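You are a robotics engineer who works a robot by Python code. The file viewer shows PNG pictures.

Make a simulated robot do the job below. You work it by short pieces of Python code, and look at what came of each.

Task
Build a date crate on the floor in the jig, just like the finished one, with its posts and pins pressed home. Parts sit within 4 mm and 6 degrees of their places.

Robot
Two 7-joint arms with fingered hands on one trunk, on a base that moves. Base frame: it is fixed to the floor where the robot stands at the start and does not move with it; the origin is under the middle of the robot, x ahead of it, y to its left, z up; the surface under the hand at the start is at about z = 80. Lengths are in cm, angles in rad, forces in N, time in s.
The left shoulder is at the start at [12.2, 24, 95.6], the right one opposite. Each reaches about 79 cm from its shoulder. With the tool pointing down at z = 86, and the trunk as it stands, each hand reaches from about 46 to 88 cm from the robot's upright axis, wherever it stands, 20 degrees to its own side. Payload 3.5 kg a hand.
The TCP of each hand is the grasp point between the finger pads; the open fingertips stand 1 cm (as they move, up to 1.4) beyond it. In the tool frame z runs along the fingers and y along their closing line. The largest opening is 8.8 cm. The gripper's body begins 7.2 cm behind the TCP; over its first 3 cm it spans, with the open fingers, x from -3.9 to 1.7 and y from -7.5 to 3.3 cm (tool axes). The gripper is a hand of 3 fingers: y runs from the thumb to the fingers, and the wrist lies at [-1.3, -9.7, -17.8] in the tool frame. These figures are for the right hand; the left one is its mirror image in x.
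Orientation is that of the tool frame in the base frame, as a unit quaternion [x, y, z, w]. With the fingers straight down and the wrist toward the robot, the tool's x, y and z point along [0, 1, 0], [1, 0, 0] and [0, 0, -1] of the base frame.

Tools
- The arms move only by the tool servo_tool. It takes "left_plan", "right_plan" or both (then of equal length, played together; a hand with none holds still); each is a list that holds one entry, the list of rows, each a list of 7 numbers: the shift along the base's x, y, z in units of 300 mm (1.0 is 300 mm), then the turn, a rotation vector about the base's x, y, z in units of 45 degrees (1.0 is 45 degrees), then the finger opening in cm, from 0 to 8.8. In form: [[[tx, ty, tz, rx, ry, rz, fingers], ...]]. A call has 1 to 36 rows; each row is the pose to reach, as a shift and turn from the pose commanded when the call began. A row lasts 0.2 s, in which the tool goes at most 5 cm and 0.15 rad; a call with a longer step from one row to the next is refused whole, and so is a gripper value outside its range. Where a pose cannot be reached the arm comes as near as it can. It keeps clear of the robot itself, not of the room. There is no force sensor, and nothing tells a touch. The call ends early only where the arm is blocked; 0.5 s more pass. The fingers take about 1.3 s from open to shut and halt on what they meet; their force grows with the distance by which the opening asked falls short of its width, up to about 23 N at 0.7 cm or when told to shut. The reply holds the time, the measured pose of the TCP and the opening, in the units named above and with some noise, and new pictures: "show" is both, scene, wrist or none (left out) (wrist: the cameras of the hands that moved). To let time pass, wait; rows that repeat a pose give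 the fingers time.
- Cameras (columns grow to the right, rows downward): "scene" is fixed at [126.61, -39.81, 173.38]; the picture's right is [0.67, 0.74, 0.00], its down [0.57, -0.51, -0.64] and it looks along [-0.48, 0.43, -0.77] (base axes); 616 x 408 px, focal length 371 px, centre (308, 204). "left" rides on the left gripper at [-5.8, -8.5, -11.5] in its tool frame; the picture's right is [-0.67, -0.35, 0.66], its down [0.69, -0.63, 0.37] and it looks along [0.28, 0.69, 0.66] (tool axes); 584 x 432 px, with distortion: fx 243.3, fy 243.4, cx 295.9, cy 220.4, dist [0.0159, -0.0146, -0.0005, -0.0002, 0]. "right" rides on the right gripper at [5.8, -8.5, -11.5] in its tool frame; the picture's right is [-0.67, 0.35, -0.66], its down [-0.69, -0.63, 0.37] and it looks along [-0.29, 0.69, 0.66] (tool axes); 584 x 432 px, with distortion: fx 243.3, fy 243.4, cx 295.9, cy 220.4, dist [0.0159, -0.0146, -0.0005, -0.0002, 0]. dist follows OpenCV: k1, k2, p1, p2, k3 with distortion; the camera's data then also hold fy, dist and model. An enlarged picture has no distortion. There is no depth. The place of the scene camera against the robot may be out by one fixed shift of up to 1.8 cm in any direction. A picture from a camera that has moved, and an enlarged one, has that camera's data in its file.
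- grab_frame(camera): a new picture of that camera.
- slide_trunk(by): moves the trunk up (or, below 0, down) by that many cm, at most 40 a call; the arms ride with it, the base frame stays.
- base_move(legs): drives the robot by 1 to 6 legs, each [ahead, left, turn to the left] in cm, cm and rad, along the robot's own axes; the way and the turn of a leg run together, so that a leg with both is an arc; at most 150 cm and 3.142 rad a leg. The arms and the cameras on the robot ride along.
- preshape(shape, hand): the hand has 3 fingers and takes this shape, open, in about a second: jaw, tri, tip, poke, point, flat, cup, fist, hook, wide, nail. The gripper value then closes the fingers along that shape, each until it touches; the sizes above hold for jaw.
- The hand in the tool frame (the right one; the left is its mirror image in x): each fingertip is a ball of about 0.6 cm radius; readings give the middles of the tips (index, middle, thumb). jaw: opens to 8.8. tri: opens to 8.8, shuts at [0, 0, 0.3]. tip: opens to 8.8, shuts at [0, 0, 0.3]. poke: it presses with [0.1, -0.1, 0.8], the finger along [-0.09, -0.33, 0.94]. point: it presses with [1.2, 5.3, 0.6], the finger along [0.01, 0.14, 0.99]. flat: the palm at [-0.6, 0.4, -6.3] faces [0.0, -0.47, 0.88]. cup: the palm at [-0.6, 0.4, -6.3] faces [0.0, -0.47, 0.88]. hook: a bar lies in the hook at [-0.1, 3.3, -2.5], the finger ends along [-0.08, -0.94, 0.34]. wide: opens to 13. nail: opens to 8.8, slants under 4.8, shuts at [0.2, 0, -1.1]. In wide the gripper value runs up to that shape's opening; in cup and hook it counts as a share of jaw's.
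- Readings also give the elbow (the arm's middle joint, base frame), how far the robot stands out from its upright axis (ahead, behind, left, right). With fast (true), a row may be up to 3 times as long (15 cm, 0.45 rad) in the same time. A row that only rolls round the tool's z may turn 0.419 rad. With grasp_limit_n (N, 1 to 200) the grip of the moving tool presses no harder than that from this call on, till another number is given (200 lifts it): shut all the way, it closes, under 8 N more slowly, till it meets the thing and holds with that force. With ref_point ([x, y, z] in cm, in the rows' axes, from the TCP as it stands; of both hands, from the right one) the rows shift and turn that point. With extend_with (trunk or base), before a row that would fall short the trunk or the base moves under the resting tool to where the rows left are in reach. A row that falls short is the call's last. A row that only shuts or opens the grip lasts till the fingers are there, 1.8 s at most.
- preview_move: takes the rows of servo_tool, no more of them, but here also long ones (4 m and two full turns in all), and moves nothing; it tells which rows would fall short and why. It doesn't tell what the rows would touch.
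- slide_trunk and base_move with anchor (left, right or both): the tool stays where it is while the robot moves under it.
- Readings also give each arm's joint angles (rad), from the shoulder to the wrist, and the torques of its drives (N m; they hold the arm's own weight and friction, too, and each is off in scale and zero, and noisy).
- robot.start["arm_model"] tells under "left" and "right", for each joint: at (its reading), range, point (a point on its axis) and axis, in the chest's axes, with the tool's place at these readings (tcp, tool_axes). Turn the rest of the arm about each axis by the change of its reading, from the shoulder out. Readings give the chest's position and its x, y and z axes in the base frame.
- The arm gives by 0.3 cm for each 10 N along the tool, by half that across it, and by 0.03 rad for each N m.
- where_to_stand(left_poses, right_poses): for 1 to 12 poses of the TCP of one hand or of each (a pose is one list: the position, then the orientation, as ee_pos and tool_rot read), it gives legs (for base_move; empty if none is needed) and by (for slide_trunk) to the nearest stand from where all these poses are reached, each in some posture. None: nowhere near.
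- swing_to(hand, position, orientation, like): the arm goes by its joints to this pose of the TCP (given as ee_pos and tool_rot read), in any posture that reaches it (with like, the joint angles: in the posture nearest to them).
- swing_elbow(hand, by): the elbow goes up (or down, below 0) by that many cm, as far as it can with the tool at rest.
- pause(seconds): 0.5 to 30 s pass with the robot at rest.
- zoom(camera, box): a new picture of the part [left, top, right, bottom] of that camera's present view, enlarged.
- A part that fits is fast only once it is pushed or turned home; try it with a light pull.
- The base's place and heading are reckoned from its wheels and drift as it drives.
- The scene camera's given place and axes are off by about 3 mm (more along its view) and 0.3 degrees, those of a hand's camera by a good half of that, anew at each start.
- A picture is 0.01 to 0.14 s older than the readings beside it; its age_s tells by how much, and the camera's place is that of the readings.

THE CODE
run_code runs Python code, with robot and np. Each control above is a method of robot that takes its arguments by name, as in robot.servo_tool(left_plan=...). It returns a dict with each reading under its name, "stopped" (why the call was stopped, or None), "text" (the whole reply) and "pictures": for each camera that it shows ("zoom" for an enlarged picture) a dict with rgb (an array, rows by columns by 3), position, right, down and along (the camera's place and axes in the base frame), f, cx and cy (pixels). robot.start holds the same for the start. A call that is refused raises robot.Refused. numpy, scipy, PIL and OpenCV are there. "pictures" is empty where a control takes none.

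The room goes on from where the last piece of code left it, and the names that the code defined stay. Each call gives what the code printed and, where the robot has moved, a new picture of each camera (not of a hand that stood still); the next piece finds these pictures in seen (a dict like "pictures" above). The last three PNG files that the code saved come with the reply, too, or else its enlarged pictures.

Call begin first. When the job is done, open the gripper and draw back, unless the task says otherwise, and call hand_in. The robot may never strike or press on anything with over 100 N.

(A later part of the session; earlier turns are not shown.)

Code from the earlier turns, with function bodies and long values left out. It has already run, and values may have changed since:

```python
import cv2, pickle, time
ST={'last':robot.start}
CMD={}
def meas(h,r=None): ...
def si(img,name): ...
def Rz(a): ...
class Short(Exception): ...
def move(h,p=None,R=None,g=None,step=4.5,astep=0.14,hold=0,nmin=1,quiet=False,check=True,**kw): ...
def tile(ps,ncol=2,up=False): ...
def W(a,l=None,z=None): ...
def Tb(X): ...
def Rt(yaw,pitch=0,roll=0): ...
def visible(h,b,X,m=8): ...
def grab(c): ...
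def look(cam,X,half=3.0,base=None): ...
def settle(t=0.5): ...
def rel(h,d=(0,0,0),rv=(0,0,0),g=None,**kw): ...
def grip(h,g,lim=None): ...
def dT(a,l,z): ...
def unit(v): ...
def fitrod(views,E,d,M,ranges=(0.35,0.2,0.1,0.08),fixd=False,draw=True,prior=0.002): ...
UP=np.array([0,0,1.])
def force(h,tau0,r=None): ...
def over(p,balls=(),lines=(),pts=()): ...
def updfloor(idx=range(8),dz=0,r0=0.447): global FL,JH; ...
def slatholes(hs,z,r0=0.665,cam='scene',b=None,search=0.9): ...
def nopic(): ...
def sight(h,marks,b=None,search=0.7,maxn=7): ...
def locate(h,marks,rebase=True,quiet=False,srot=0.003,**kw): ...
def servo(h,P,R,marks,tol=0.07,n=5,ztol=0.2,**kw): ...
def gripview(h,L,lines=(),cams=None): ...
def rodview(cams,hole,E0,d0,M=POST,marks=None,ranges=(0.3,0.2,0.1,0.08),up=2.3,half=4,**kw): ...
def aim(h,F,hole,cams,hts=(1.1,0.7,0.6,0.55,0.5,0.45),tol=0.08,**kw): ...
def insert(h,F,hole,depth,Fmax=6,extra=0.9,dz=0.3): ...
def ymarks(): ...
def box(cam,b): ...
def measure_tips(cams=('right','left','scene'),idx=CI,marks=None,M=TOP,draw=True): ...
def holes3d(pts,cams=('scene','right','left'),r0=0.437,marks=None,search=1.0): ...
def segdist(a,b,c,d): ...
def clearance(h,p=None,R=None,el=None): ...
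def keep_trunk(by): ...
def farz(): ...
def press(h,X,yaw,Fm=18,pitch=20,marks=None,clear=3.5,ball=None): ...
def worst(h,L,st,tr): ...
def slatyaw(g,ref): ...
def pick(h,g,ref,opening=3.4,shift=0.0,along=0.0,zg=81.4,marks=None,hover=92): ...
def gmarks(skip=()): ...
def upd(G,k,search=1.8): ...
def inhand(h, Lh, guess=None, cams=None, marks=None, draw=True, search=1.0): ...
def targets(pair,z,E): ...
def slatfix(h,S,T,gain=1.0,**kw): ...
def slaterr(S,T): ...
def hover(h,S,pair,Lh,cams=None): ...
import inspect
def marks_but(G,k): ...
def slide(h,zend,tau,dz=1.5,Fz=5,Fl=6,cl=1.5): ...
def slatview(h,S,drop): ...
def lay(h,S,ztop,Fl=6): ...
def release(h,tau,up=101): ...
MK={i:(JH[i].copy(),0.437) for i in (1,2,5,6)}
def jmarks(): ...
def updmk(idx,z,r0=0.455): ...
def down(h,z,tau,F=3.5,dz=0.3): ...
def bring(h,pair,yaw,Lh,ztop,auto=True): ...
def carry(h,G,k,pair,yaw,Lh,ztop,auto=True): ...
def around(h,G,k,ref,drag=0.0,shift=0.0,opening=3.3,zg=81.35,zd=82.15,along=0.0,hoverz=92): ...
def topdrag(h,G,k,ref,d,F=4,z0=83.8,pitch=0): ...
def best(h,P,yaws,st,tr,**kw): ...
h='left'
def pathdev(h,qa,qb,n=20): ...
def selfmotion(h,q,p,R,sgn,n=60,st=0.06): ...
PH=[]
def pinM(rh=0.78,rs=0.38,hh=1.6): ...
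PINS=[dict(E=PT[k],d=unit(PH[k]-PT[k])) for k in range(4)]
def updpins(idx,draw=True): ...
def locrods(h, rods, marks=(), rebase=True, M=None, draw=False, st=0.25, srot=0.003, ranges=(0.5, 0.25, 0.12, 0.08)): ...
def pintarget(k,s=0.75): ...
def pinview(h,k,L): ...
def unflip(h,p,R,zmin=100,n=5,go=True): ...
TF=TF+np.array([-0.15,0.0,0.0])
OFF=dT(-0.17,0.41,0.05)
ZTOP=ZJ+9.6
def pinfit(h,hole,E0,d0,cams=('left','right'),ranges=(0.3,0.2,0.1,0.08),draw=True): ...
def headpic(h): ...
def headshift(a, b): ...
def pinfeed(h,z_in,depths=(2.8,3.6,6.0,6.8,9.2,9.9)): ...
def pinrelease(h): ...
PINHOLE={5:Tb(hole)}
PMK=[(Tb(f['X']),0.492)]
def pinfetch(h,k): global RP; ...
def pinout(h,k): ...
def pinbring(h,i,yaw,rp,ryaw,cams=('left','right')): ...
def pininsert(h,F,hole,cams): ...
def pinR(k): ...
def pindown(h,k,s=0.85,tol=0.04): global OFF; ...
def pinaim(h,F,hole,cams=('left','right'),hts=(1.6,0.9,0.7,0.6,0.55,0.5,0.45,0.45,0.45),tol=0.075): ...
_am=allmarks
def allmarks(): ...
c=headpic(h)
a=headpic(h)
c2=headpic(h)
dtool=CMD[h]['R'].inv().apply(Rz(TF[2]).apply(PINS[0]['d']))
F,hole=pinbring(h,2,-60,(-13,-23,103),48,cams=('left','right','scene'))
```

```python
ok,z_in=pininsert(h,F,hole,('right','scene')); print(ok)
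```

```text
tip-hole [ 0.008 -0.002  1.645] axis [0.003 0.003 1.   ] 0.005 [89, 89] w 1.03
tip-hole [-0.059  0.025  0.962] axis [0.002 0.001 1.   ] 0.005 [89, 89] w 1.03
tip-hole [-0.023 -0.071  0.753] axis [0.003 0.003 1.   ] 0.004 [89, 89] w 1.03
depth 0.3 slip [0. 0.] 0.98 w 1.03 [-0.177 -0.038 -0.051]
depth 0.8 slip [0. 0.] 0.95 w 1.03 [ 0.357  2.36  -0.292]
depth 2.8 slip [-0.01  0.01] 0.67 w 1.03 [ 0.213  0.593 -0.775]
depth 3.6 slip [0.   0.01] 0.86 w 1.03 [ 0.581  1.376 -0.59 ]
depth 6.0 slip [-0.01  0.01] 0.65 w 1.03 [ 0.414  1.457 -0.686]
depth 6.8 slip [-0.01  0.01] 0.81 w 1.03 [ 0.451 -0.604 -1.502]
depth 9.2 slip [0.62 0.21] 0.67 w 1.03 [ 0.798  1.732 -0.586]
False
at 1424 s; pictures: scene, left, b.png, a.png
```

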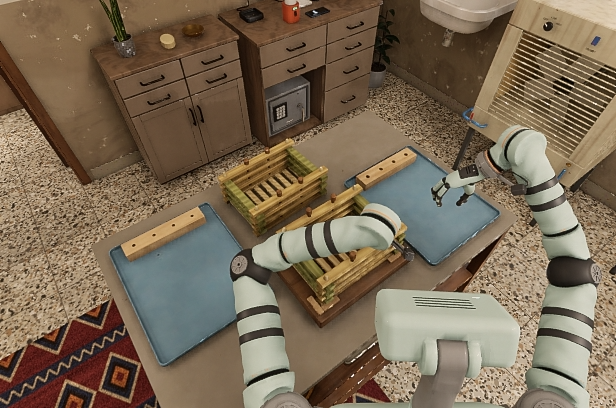

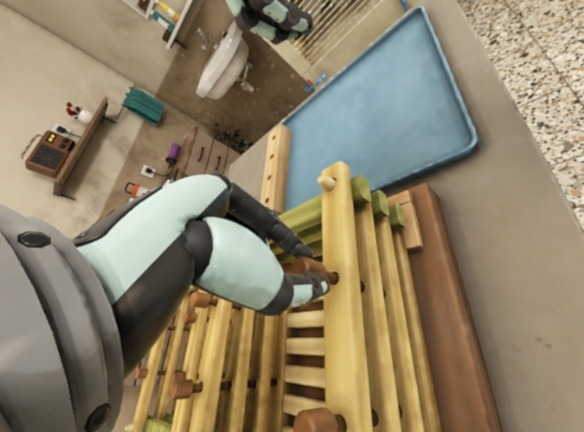

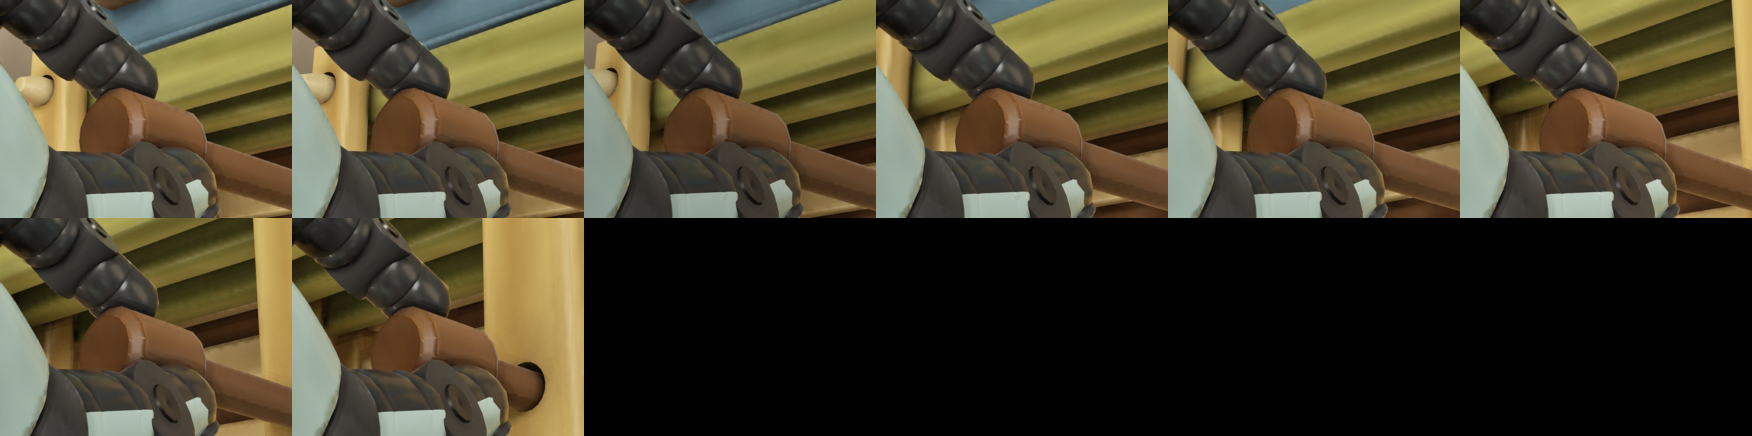

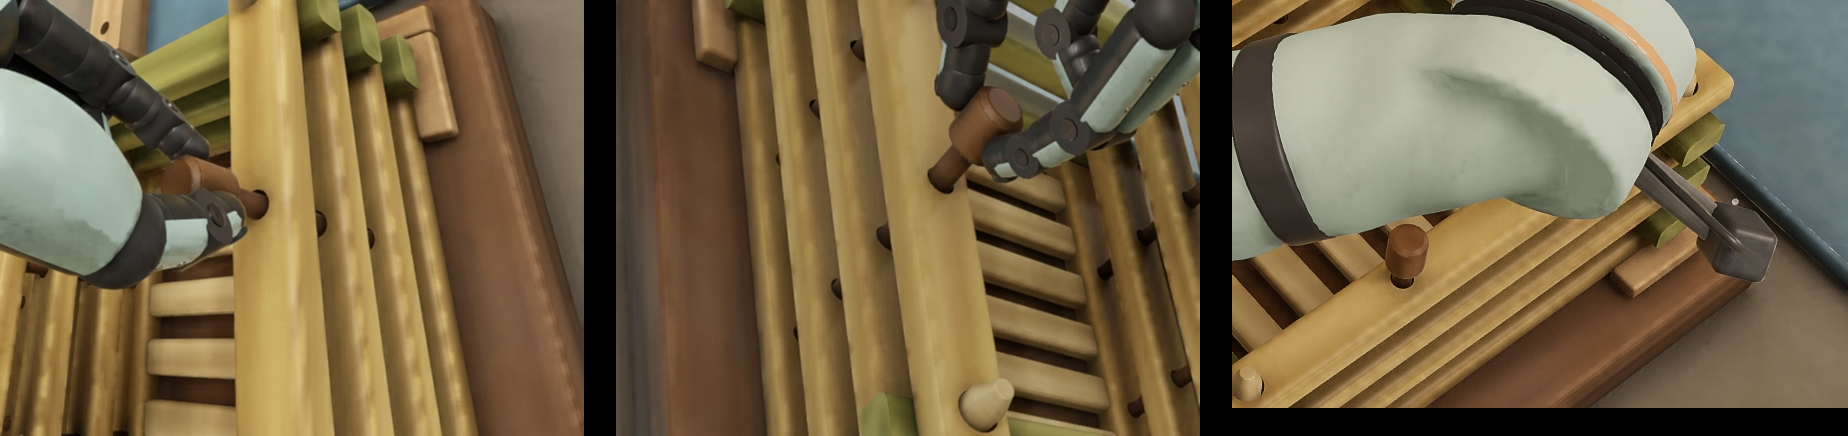

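```python
pinfeed(h,z_in,depths=(9.7,10.0))
pinrelease(h); PINHOLE[2]=Tb(hole); MK.pop(2)
move(h,W(0,26,106),Rt(-60),step=3,quiet=True)
move('right',W(-6,-20,104),Rt(40),step=3,quiet=True)
HEADM={'cyl':[(0.3,1.5,0.76)],'end':[(0,0.6),(0.2,0.76),(1.6,0.76)]}
HEADS={i:np.r_[PINHOLE[i][:2],97.5] for i in PINHOLE}
def headheights(cams=('scene','right','left'),idx=(1,2,5,6)):
    cor={'scene':lambda z:z}
    for c in cams:
        if c!='scene':
            L=locate(c,allmarks(),rebase=False,quiet=True); cor[c]=L['corr'] if L else (lambda z:z)
    B={c:grab(c) for c in cams}; ims=[]
    for i in idx:
        X=W(HEADS[i]); V=[cor[c](look(c,X-[0,0,1],2.2,B[c])) for c in cams if visible(c,B[c],X)]
        F=fitrod(V,X,-UP,HEADM,ranges=(0.45,0.3,0.15,0.08),fixd=True); HEADS[i]=Tb(F['E'])
        print(i,'head top over slat %.2f'%(HEADS[i][2]-ZTOP),(HEADS[i]-PINHOLE[i])[:2],round(F['med'],3),F['n']); ims+=[cv2.resize(m,None,fx=.5,fy=.5,interpolation=cv2.INTER_AREA) for m in F['ims']]
    si(tile(ims,6),'a.png'); nopic()
headheights()
```

```text
depth 9.7 slip [-0.07  0.02] 0.98 w 1.03 [-0.483 -2.436  1.131]
depth 10.0 slip [-0.23  0.01] 0.97 w 1.03 [-0.897 -2.25   1.756]
left grip 2.83 [[0.12, 2.05, 0.36], [0.75, -0.27, -3.99], [-0.04, -2.17, 0.15]]
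1 head top over slat 2.83 [ 0.119 -0.146] 0.027 [21, 21, 21]
2 head top over slat 2.89 [0.147 0.098] 0.022 [21, 21, 21]
5 head top over slat 2.80 [ 0.203 -0.087] 0.017 [21, 21, 21]
6 head top over slat 2.83 [-0.036 -0.225] 0.017 [21, 21, 21]
at 1434 s; pictures: scene, right, left, b.png, a.png
```

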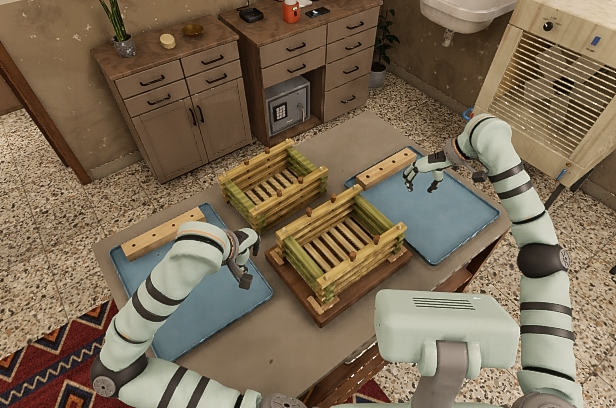

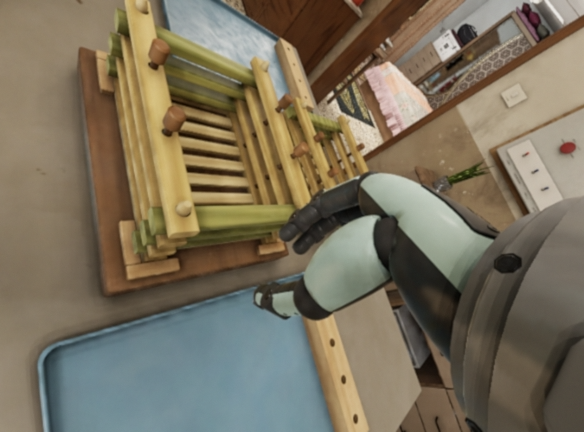

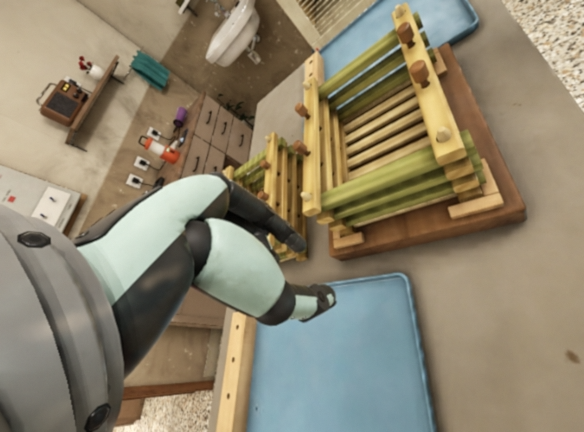

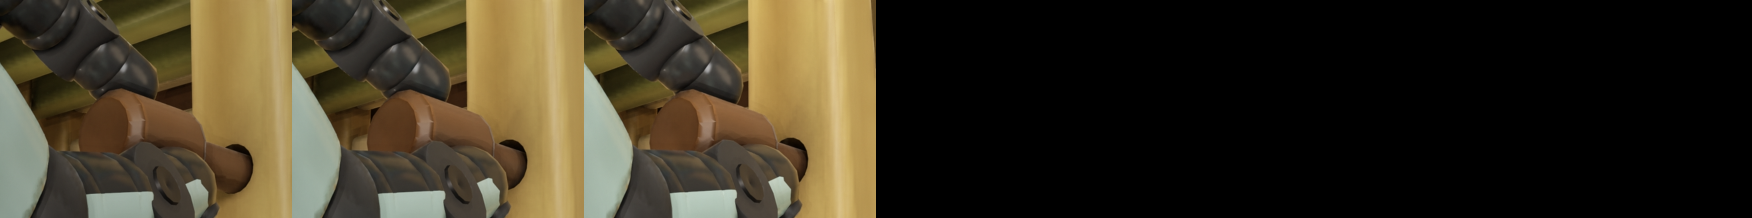

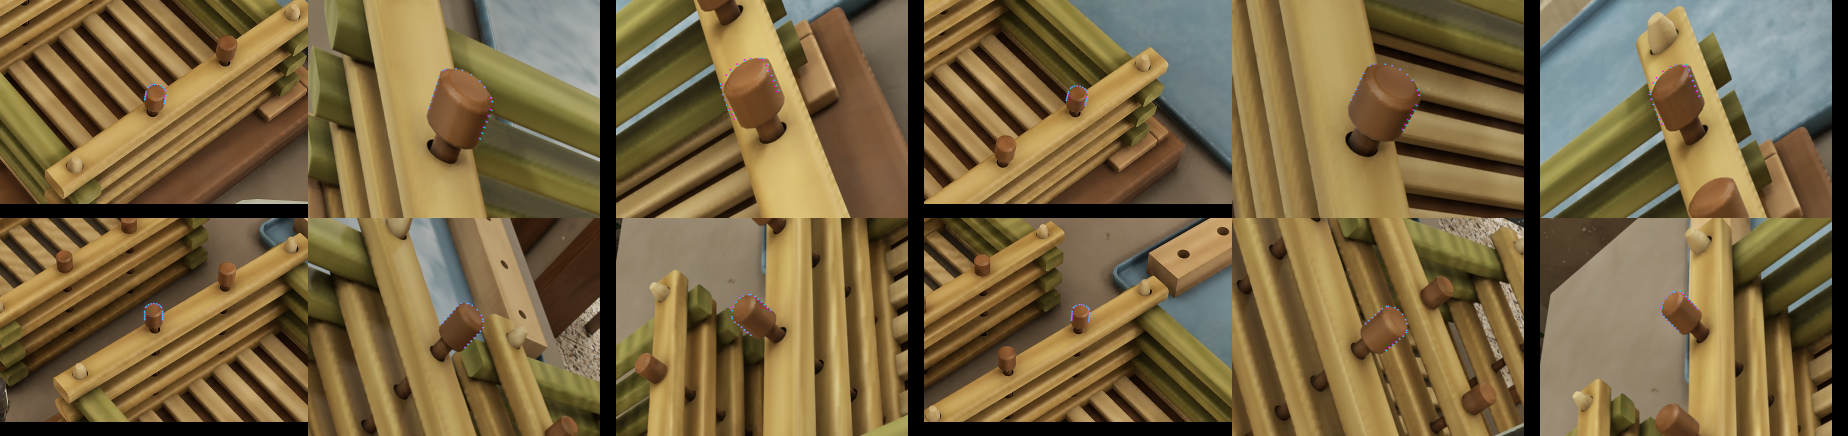

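```python
r=robot.preshape(shape='poke',hand=h); ST['last']=r; CMD[h]['g']=4.0; print(r[h+'_fingertips'])
BALL=np.array([-0.13,0.05,0.3])+np.array([0.06,-0.1,0.36])
def headrods(): return [dict(E=HEADS[i],d=-UP) for i in HEADS]
def lochead(h):
    global OFF
    c=CMD[h]['p'].copy(); L=locrods(h,headrods(),allmarks(),M=HEADM,ranges=(0.45,0.3,0.15,0.08))
    if np.linalg.norm(L['p']-c)>0.8: CMD[h]['p']=c; raise Short('odd fit')
    OFF=0.6*OFF+0.4*(L['p']-meas(h)[0]); return L
def overhead(h,X,yaw,pitch=20):
    R=Rt(yaw,pitch); T=W(X)-R.apply(BALL)+[0,0,0.52]
    move(h,T+[0,0,5],R,step=3,astep=0.1,quiet=True); print(ST['last'][h+'_joint angles']); move(h,T+[0,0,2.0],R,step=1.2,quiet=True); L=lochead(h)
    move(h,T+[0,0,1.2],R,step=0.4,quiet=True)
    for k in range(6):
        L=lochead(h); e=T+[0,0,0.7]-L['p']
        if np.hypot(*e[:2])<0.09 and k>0: break
        e[2]=min(e[2],0)*0.6
        if k<5: move(h,L['p']+e*0.8,L['R'],quiet=True,nmin=2,check=False)
    Lr=locate('right',allmarks(),rebase=False,quiet=True); b=L['p']+L['R'].apply(BALL); print('ball-head',Tb(b)-X)
    V=[L['corr'](look(h,W(X),2.5)),(Lr['corr'] if Lr else (lambda z:z))(look('right',W(X),2.5)),look('scene',W(X),3)]
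    si(tile([over(v,[(b,0.52)],[(W(X),W(X)+[0,0,2])],[]) for v in V],3),'a.png'); nopic(); return T
OFF=dT(0,0.2,0)
T=overhead(h,HEADS[5],-65)
```

```text
[[-0.08, 0.56, 0.39], [0.84, -0.32, -3.75], [-0.92, 0.11, -3.19]]
[1.52, 0.948, -0.154, 1.784, 1.737, -1.92, 0.944]
left rods [21, 21] holes 1 true [  8.615   4.442 101.346] true-meas [-0.166  0.096  0.146] true-cmd [-0.142  0.137  0.401] med 0.02
left rods [21, 21] holes 0 true [  8.757   4.287 100.184] true-meas [-0.091  0.227  0.174] true-cmd [ 0.    -0.018  0.039] med 0.017
left rods [21, 21] holes 0 true [ 8.707  4.27  99.887] true-meas [-0.11   0.201  0.157] true-cmd [-0.049 -0.032 -0.038] med 0.014
ball-head [-0.047 -0.036  1.462]
at 1440 s; pictures: scene, left, a.png
```

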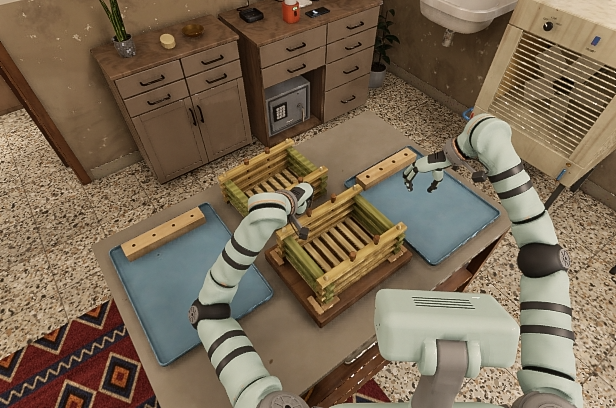

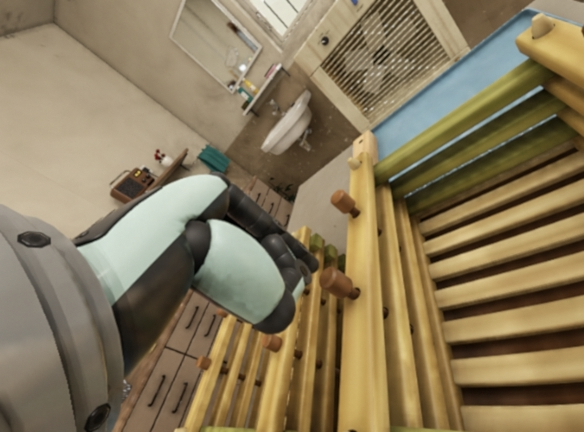

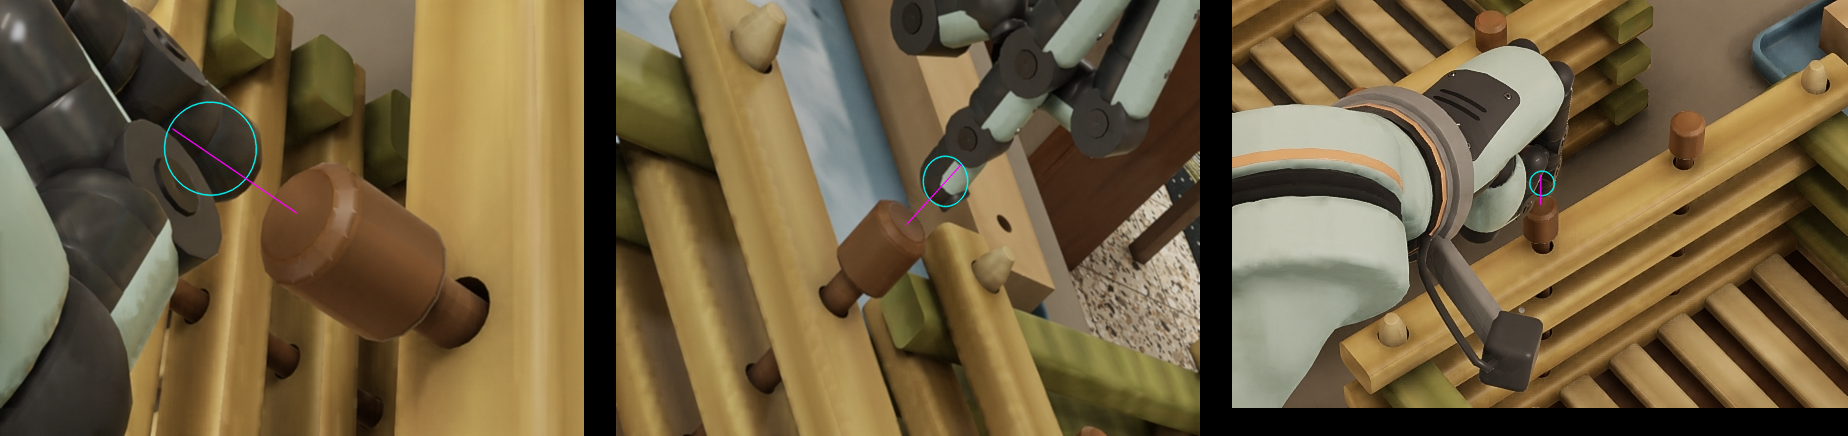

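```python
def push(h,X,T,Fm=22,travel=2.5,Fl=8):
    rel(h,(0,0,-0.2),step=0.15,quiet=True,check=False); tau=np.array(ST['last'][h+'_joint torques']); best=0; log=[]
    for k in range(24):
        rel(h,(0,0,-0.22),step=0.15,quiet=True,check=False); Fo=force(h,tau); zc=CMD[h]['p'][2]-T[2]
        if Fo[2]>1.5: print('  z %.2f'%zc,'meas %.2f'%(meas(h)[0][2]-T[2]),Fo,ST['last'][h+'_fingertips'][0])
        if Fo[2]>Fm or np.hypot(*Fo[:2])>Fl or zc<-travel: break
    o='left' if h=='right' else 'right'; im=[look(c,W(X)-[0,0,1.5],2.8) for c in (h,o,'scene')]
    rel(h,(0,0,1.2),step=0.5,quiet=True,check=False); rel(h,(0,0,4),step=1.2,quiet=True)
    im+=[look(c,W(X)-[0,0,1.5],2.8) for c in (h,o,'scene')]; si(tile(im,3),'a.png'); nopic()
push(h,HEADS[5],T)
```

```text
z -0.14 meas -0.22 [-0.52   0.771  2.928] [-0.19, 0.07, 0.34]
  z -0.36 meas -0.45 [ 0.639 -2.323  2.121] [-0.2, -0.04, 0.21]
  z -0.58 meas -0.64 [ 0.2   -0.522  3.748] [-0.21, -0.14, 0.19]
  z -0.80 meas -0.62 [ 0.358 -0.001  5.398] [-0.21, -0.14, 0.19]
  z -1.02 meas -0.73 [ 0.982 -2.918  7.972] [-0.09, 0.18, 0.28]
  z -1.24 meas -1.09 [ 1.316 -1.765  7.282] [-0.15, -0.09, 0.21]
  z -1.46 meas -1.22 [ 0.941 -2.614  7.653] [-0.15, -0.09, 0.21]
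  z -1.68 meas -1.43 [ 0.054 -0.21   8.878] [-0.19, -0.04, 0.3]
  z -1.90 meas -1.36 [-0.781  2.497 11.071] [-0.11, 0.35, 0.28]
  z -2.12 meas -1.38 [ 0.481 -0.044 15.077] [-0.11, 0.35, 0.28]
  z -2.34 meas -1.43 [-0.151  2.985 18.171] [-0.09, 0.47, 0.4]
  z -2.56 meas -1.44 [-0.006  2.163 22.044] [-0.09, 0.47, 0.4]
at 1455 s; pictures: scene, left, a.png
```

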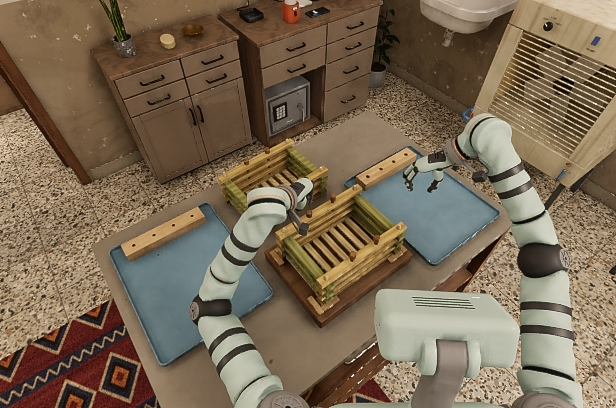

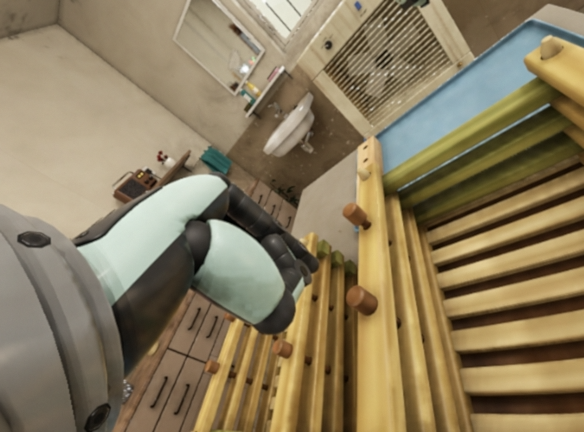

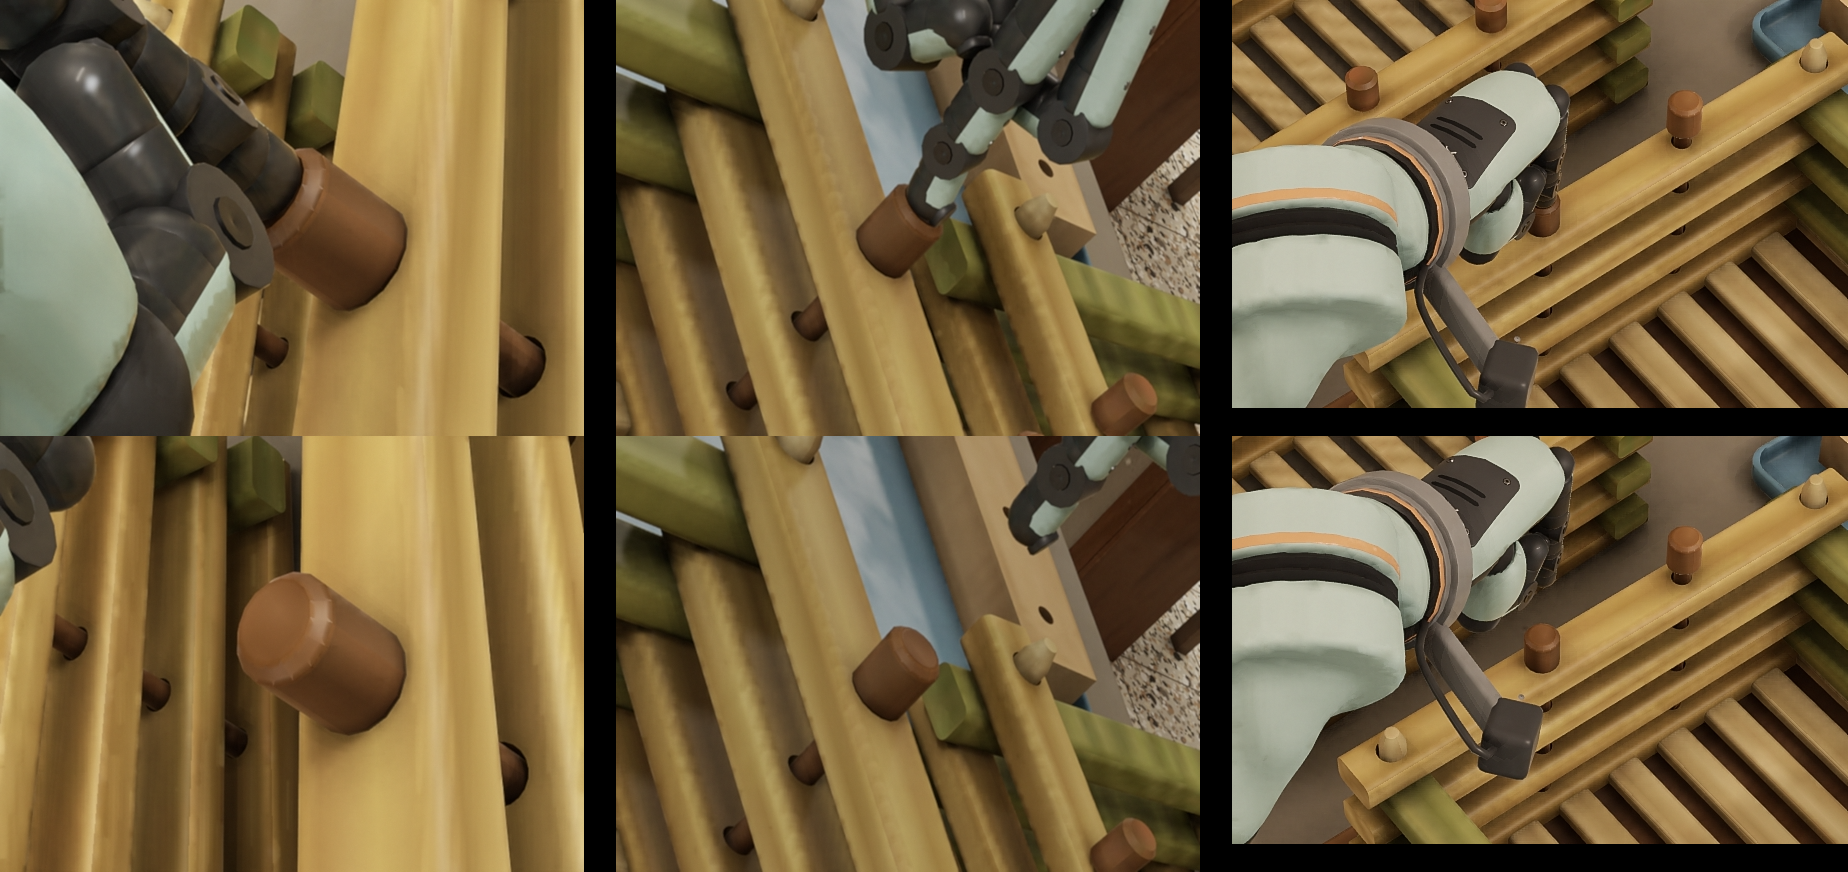

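```python
HEADS[5]=np.r_[PINHOLE[5][:2]+[0.05,0],ZTOP+1.7]
headheights(cams=('scene','right'),idx=(5,6))
T=overhead(h,HEADS[6],-55)
```

```text
5 head top over slat 1.69 [ 0.204 -0.179] 0.015 [21, 21]
6 head top over slat 2.82 [ 0.023 -0.099] 0.012 [21, 21]
[1.677, 0.768, -0.344, 1.634, 1.452, -1.913, 1.107]
left rods [21] holes 2 true [  8.913  -3.761 100.841] true-meas [0.086 0.114 0.101] true-cmd [ 0.221 -0.046 -0.122] med 0.008
left rods [21] holes 2 true [  8.825  -3.764 100.086] true-meas [0.118 0.118 0.016] true-cmd [ 0.133 -0.05  -0.077] med 0.012
left rods [21] holes 2 true [ 8.604 -3.744 99.919] true-meas [ 0.036 -0.004 -0.021] true-cmd [-0.113 -0.02   0.036] med 0.011
left rods [21] holes 2 true [ 8.714 -3.57  99.689] true-meas [ 0.142  0.22  -0.091] true-cmd [ 0.04   0.151 -0.107] med 0.009
left rods [21] holes 2 true [ 8.81  -3.746 99.626] true-meas [ 0.189  0.221 -0.114] true-cmd [ 0.115 -0.06  -0.051] med 0.008
left rods [21] holes 2 true [ 8.528 -3.776 99.631] true-meas [0.174 0.057 0.011] true-cmd [-0.187 -0.055  0.006] med 0.01
left rods [21] holes 2 true [ 8.776 -3.88  99.718] true-meas [ 0.189 -0.001 -0.082] true-cmd [ 0.117 -0.153  0.087] med 0.01
ball-head [ 0.085 -0.167  1.276]
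at 1462 s; pictures: scene, left, a.png
```

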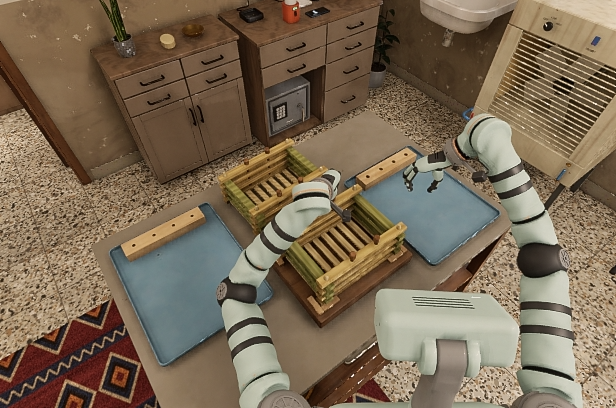

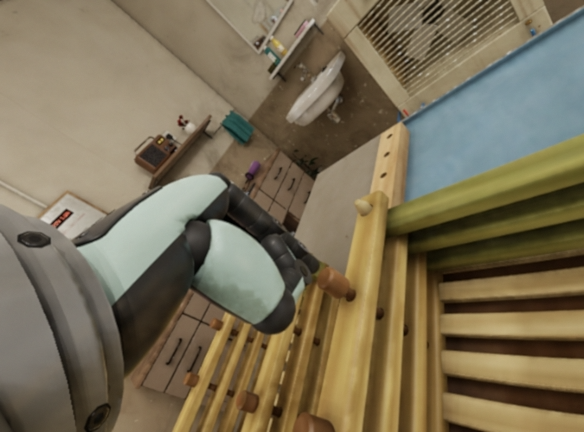

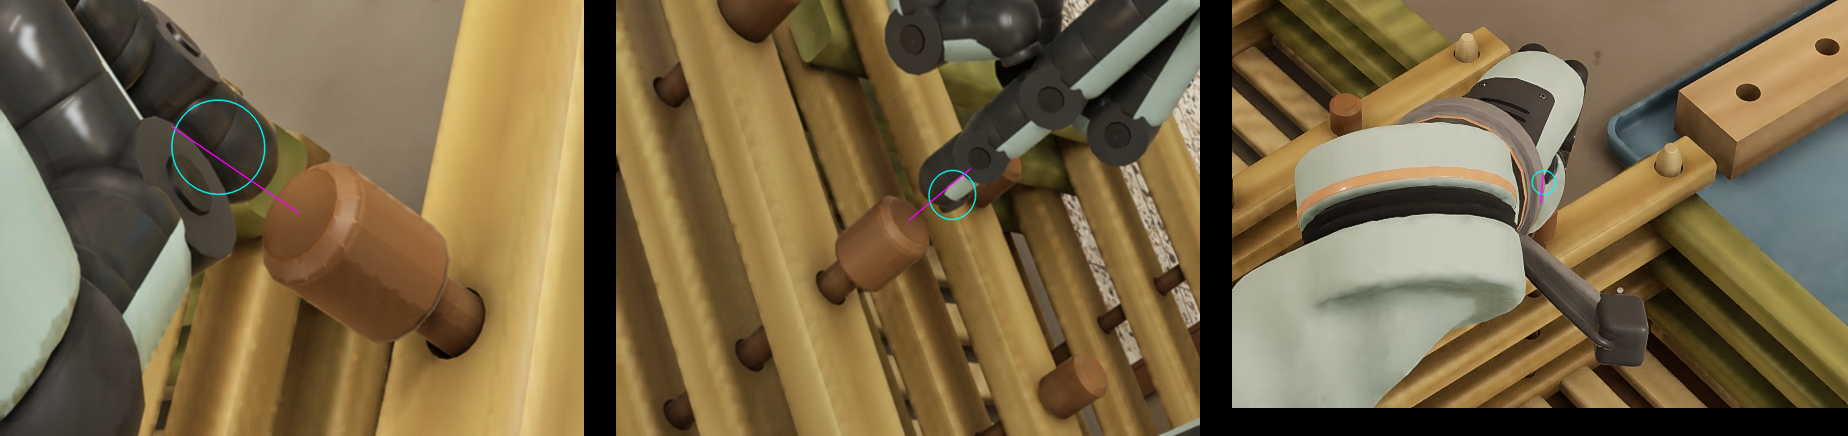

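```python
push(h,HEADS[6],T)
import shutil; shutil.copy('a.png','p6.png') if False else None
im6=cv2.imread('a.png')[...,::-1]; si(cv2.resize(im6,None,fx=.6,fy=.6,interpolation=cv2.INTER_AREA),'b.png')
HEADS[6][2]=ZTOP+1.69
move(h,W(2,6,104),Rt(-70,20),step=3,quiet=True)
move('right',W(-12,-19,103),Rt(46),step=3,quiet=True)
T=overhead(h,HEADS[1],-85)
```

```text
z -0.32 meas -0.06 [-0.121  0.084  1.977] [-0.23, 0.02, 0.3]
  z -0.54 meas -0.57 [ 0.941 -2.708  2.428] [-0.18, 0.07, 0.35]
  z -0.76 meas -0.51 [-0.205  0.03   4.214] [-0.18, 0.07, 0.35]
  z -0.98 meas -0.66 [ 0.795 -2.598  5.878] [-0.18, 0.07, 0.35]
  z -1.20 meas -0.78 [ 0.601 -1.653  8.293] [-0.18, 0.07, 0.35]
  z -1.42 meas -0.92 [ 1.257 -0.303 10.67 ] [-0.21, -0.14, 0.18]
  z -1.64 meas -1.22 [ 1.411 -2.681  7.06 ] [-0.21, -0.14, 0.18]
  z -1.86 meas -1.31 [ 1.91  -0.824  8.229] [-0.21, -0.14, 0.18]
  z -2.08 meas -1.30 [ 1.175 -0.987 12.055] [-0.21, 0.21, 0.25]
  z -2.30 meas -1.33 [-0.147  1.313 16.063] [-0.13, 0.19, 0.28]
  z -2.52 meas -1.32 [ 2.457 -0.514 19.245] [-0.19, 0.06, 0.32]
[1.581, 0.927, -0.208, 2.152, 1.995, -1.927, 1.168]
left rods [21, 18, 21, 21] holes 0 true [ -8.313   4.189 101.137] true-meas [0.131 0.281 0.217] true-cmd [-0.168  0.294  0.164] med 0.018
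left rods [21, 21, 21, 21] holes 0 true [ -8.458   3.967 100.219] true-meas [-0.141  0.331  0.129] true-cmd [-0.313  0.071  0.046] med 0.019
left rods [21, 21, 21, 21] holes 0 true [-8.075  3.748 99.906] true-meas [-0.145  0.22   0.206] true-cmd [ 0.133 -0.161 -0.051] med 0.018
left rods [21, 21, 21, 21] holes 0 true [-7.898  4.01  99.704] true-meas [0.042 0.312 0.024] true-cmd [ 0.233  0.144 -0.09 ] med 0.021
left rods [21, 21, 21, 21] holes 0 true [-8.116  4.089 99.856] true-meas [0.061 0.455 0.236] true-cmd [-0.02   0.171  0.167] med 0.02
left rods [21, 21, 21, 21] holes 0 true [-8.308  3.814 99.659] true-meas [-0.16   0.329 -0.011] true-cmd [-0.169 -0.12  -0.109] med 0.018
left rods [21, 21, 21, 21] holes 0 true [-8.278  3.837 99.619] true-meas [-0.178  0.299 -0.021] true-cmd [-0.101 -0.042 -0.04 ] med 0.019
ball-head [-0.137 -0.059  1.167]
at 1485 s; pictures: scene, right, left, b.png, a.png
```

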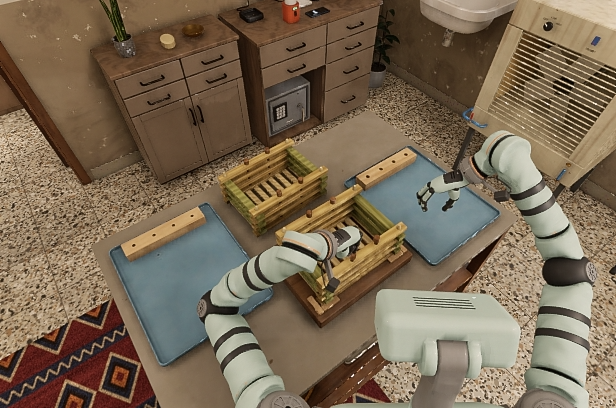

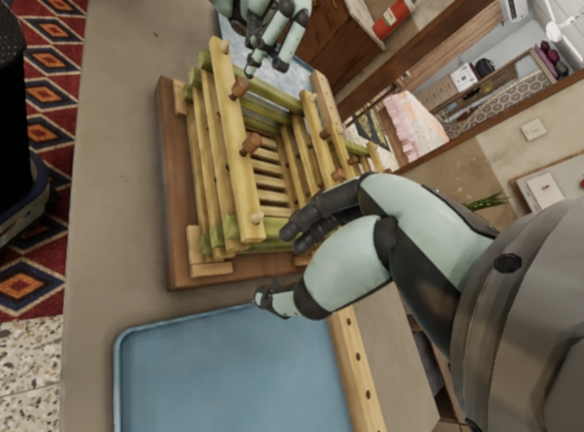

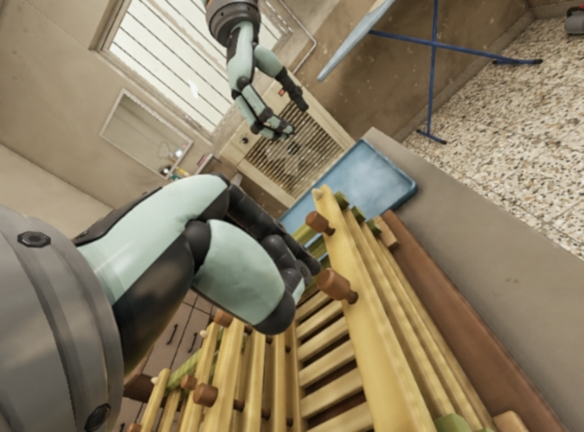

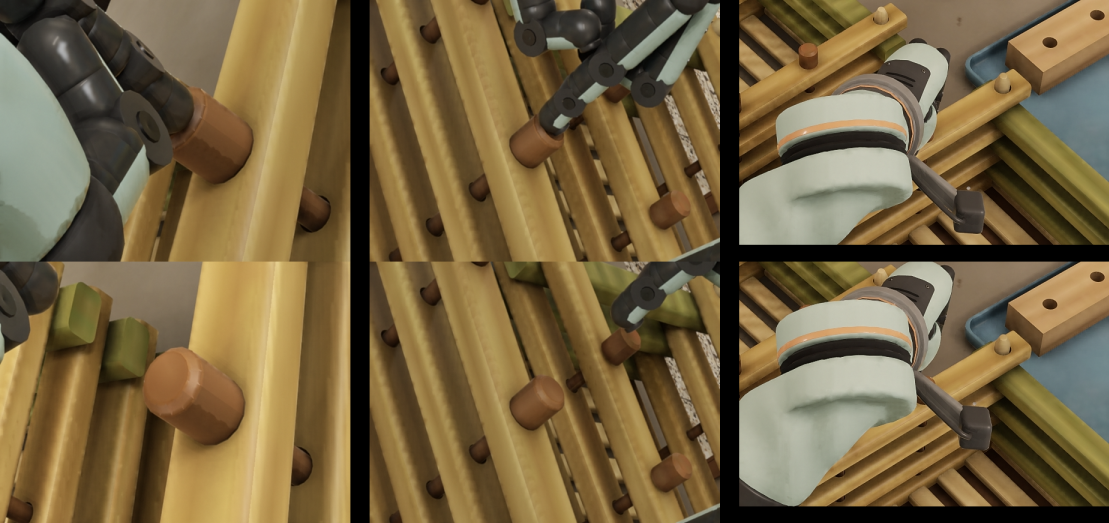

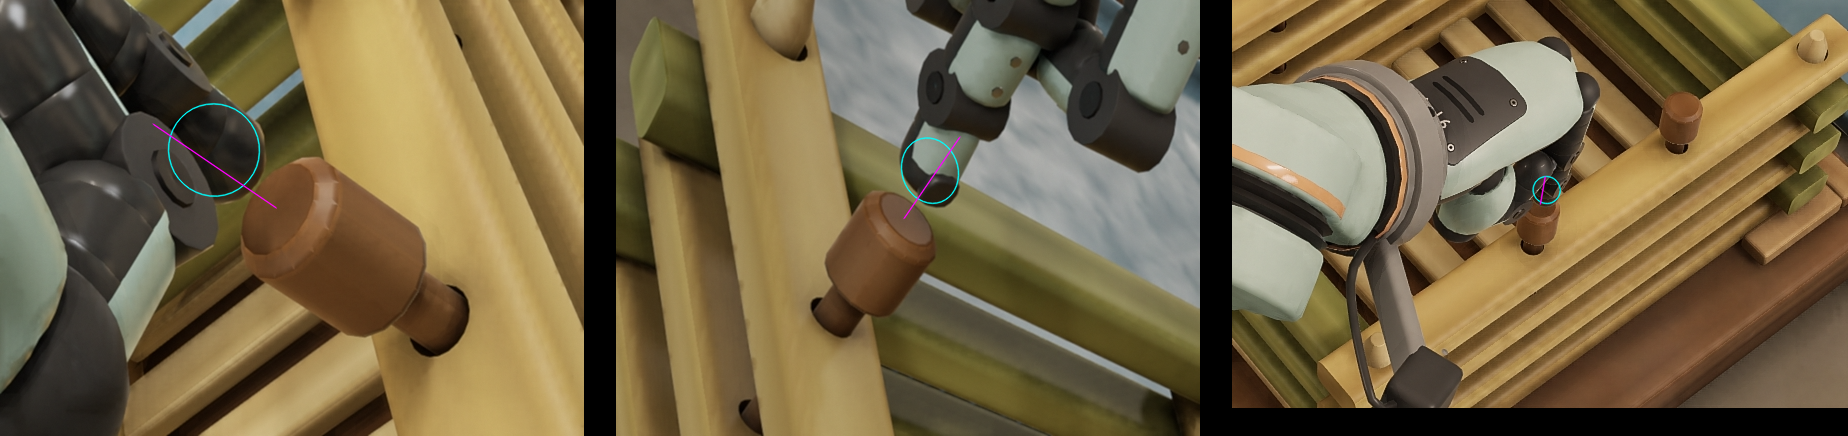

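```python
rel(h,dT(0.16,0.13,0),quiet=True,nmin=2,check=False)
push(h,HEADS[1],T,travel=2.75)
im6=cv2.imread('a.png')[...,::-1]; si(cv2.resize(im6,None,fx=.6,fy=.6,interpolation=cv2.INTER_AREA),'b.png')
HEADS[1][2]=ZTOP+1.69
move('right',W(-13,-24,103),Rt(46),step=3,quiet=True)
BALL=BALL+[-0.08,0.06,0]
T=overhead(h,HEADS[2],-80)
```

```text
z -0.21 meas -0.14 [-0.96  -2.095  2.077] [-0.2, -0.12, 0.22]
  z -0.43 meas -0.26 [-0.112 -2.086  4.87 ] [-0.16, -0.03, 0.18]
  z -0.65 meas -0.69 [-0.074 -0.214  3.95 ] [-0.16, -0.03, 0.18]
  z -0.87 meas -0.69 [-0.298  1.784  6.446] [-0.16, 0.12, 0.3]
  z -1.09 meas -0.87 [-0.024  1.051  7.883] [-0.16, 0.12, 0.3]
  z -1.31 meas -0.90 [-0.186  3.689 10.906] [-0.18, 0.21, 0.29]
  z -1.53 meas -1.01 [ 0.023  1.333 13.65 ] [-0.13, 0.27, 0.33]
  z -1.75 meas -1.28 [ 0.126  2.369 10.648] [-0.17, 0.2, 0.25]
  z -1.97 meas -1.35 [ 0.544  4.107 12.79 ] [-0.09, 0.26, 0.3]
  z -2.19 meas -1.47 [-0.206  4.923 17.608] [-0.09, 0.26, 0.3]
  z -2.41 meas -1.49 [-0.156  3.513 21.299] [-0.11, 0.37, 0.32]
  z -2.63 meas -1.51 [ 2.103  4.9   26.091] [-0.03, 0.4, 0.4]
[1.698, 0.735, -0.375, 1.96, 1.752, -1.927, 1.178]
left rods [21, 21] holes 0 true [ -7.822  -4.058 101.089] true-meas [0.047 0.214 0.089] true-cmd [ 0.168 -0.233  0.075] med 0.017
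left rods [21, 21] holes 0 true [ -7.781  -3.693 100.223] true-meas [0.107 0.25  0.193] true-cmd [0.208 0.131 0.009] med 0.017
left rods [21, 21] holes 0 true [-8.136 -3.753 99.963] true-meas [-0.043  0.281  0.103] true-cmd [-0.189  0.045 -0.016] med 0.016
left rods [21, 21] holes 0 true [-7.952 -3.821 99.712] true-meas [0.1   0.242 0.032] true-cmd [ 0.067 -0.011 -0.132] med 0.018
ball-head [0.039 0.004 1.217]
at 1506 s; pictures: scene, right, left, b.png, a.png
```

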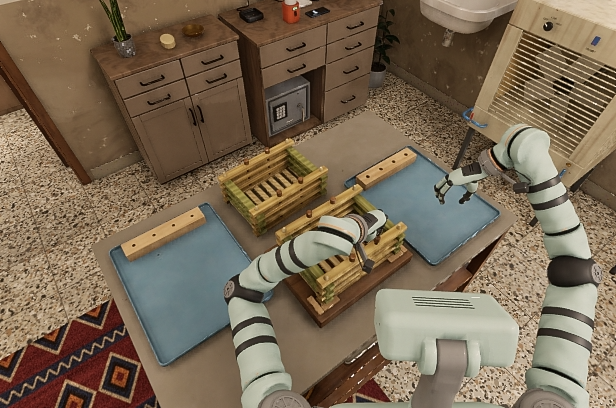

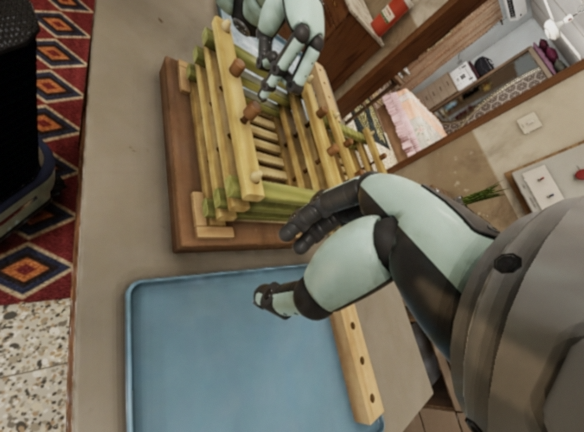

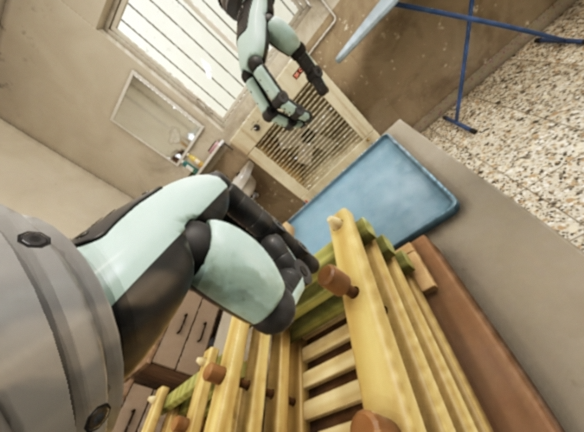

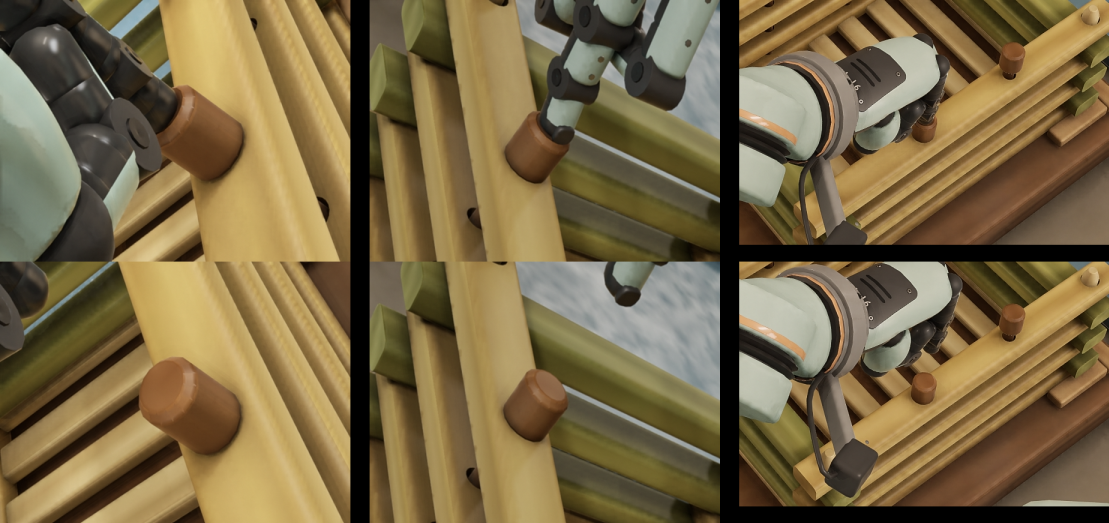

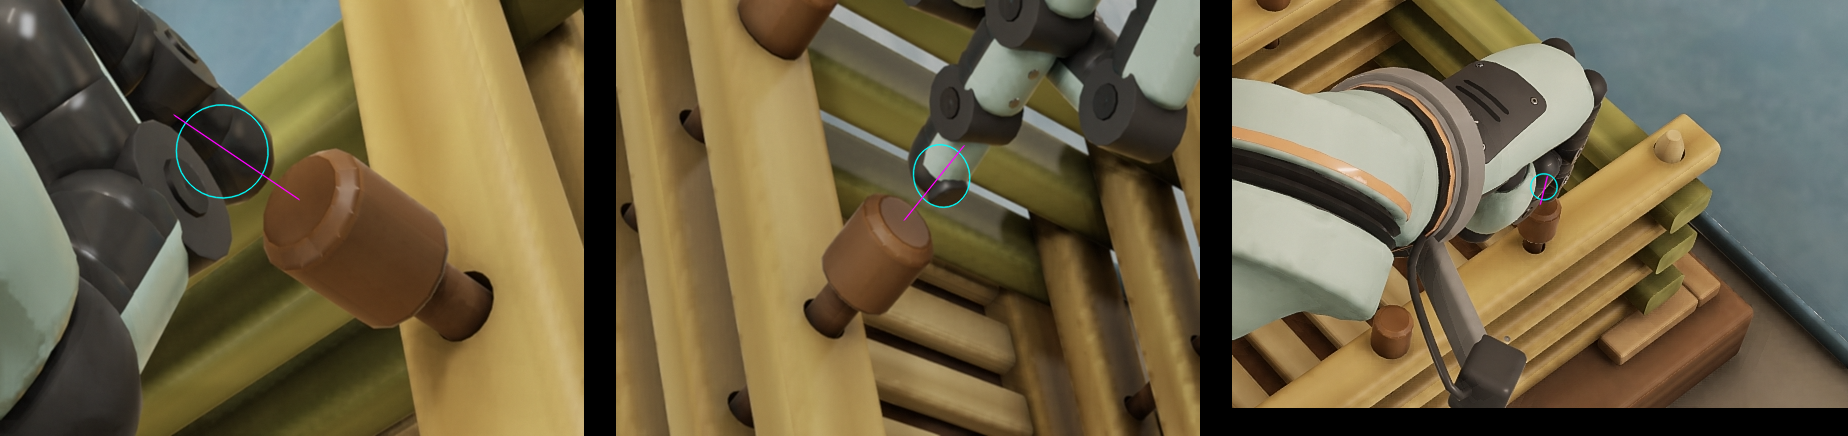

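```python
push(h,HEADS[2],T,travel=2.8)
```

```text
z -0.38 meas -0.18 [0.54  1.9   3.757] [-0.16, 0.12, 0.32]
  z -0.60 meas -0.47 [ 0.173 -0.51   3.033] [-0.16, 0.12, 0.32]
  z -0.82 meas -0.69 [-0.121 -0.392  4.419] [-0.16, 0.12, 0.32]
  z -1.04 meas -0.79 [0.383 0.249 7.545] [-0.16, 0.12, 0.32]
  z -1.26 meas -0.71 [0.723 1.512 9.055] [-0.16, 0.1, 0.2]
  z -1.48 meas -1.04 [0.889 0.668 8.192] [-0.2, -0.13, 0.19]
  z -1.70 meas -1.16 [0.868 1.682 8.292] [-0.18, 0.14, 0.25]
  z -1.92 meas -1.37 [ 1.291  1.436 10.535] [-0.21, 0.0, 0.22]
  z -2.14 meas -1.38 [ 2.673 -1.694 15.539] [-0.21, 0.0, 0.22]
  z -2.36 meas -1.39 [ 1.796  3.887 18.971] [-0.22, 0.15, 0.29]
  z -2.58 meas -1.48 [ 2.071  1.323 23.034] [-0.25, 0.08, 0.31]
at 1520 s; pictures: scene, left, a.png
```

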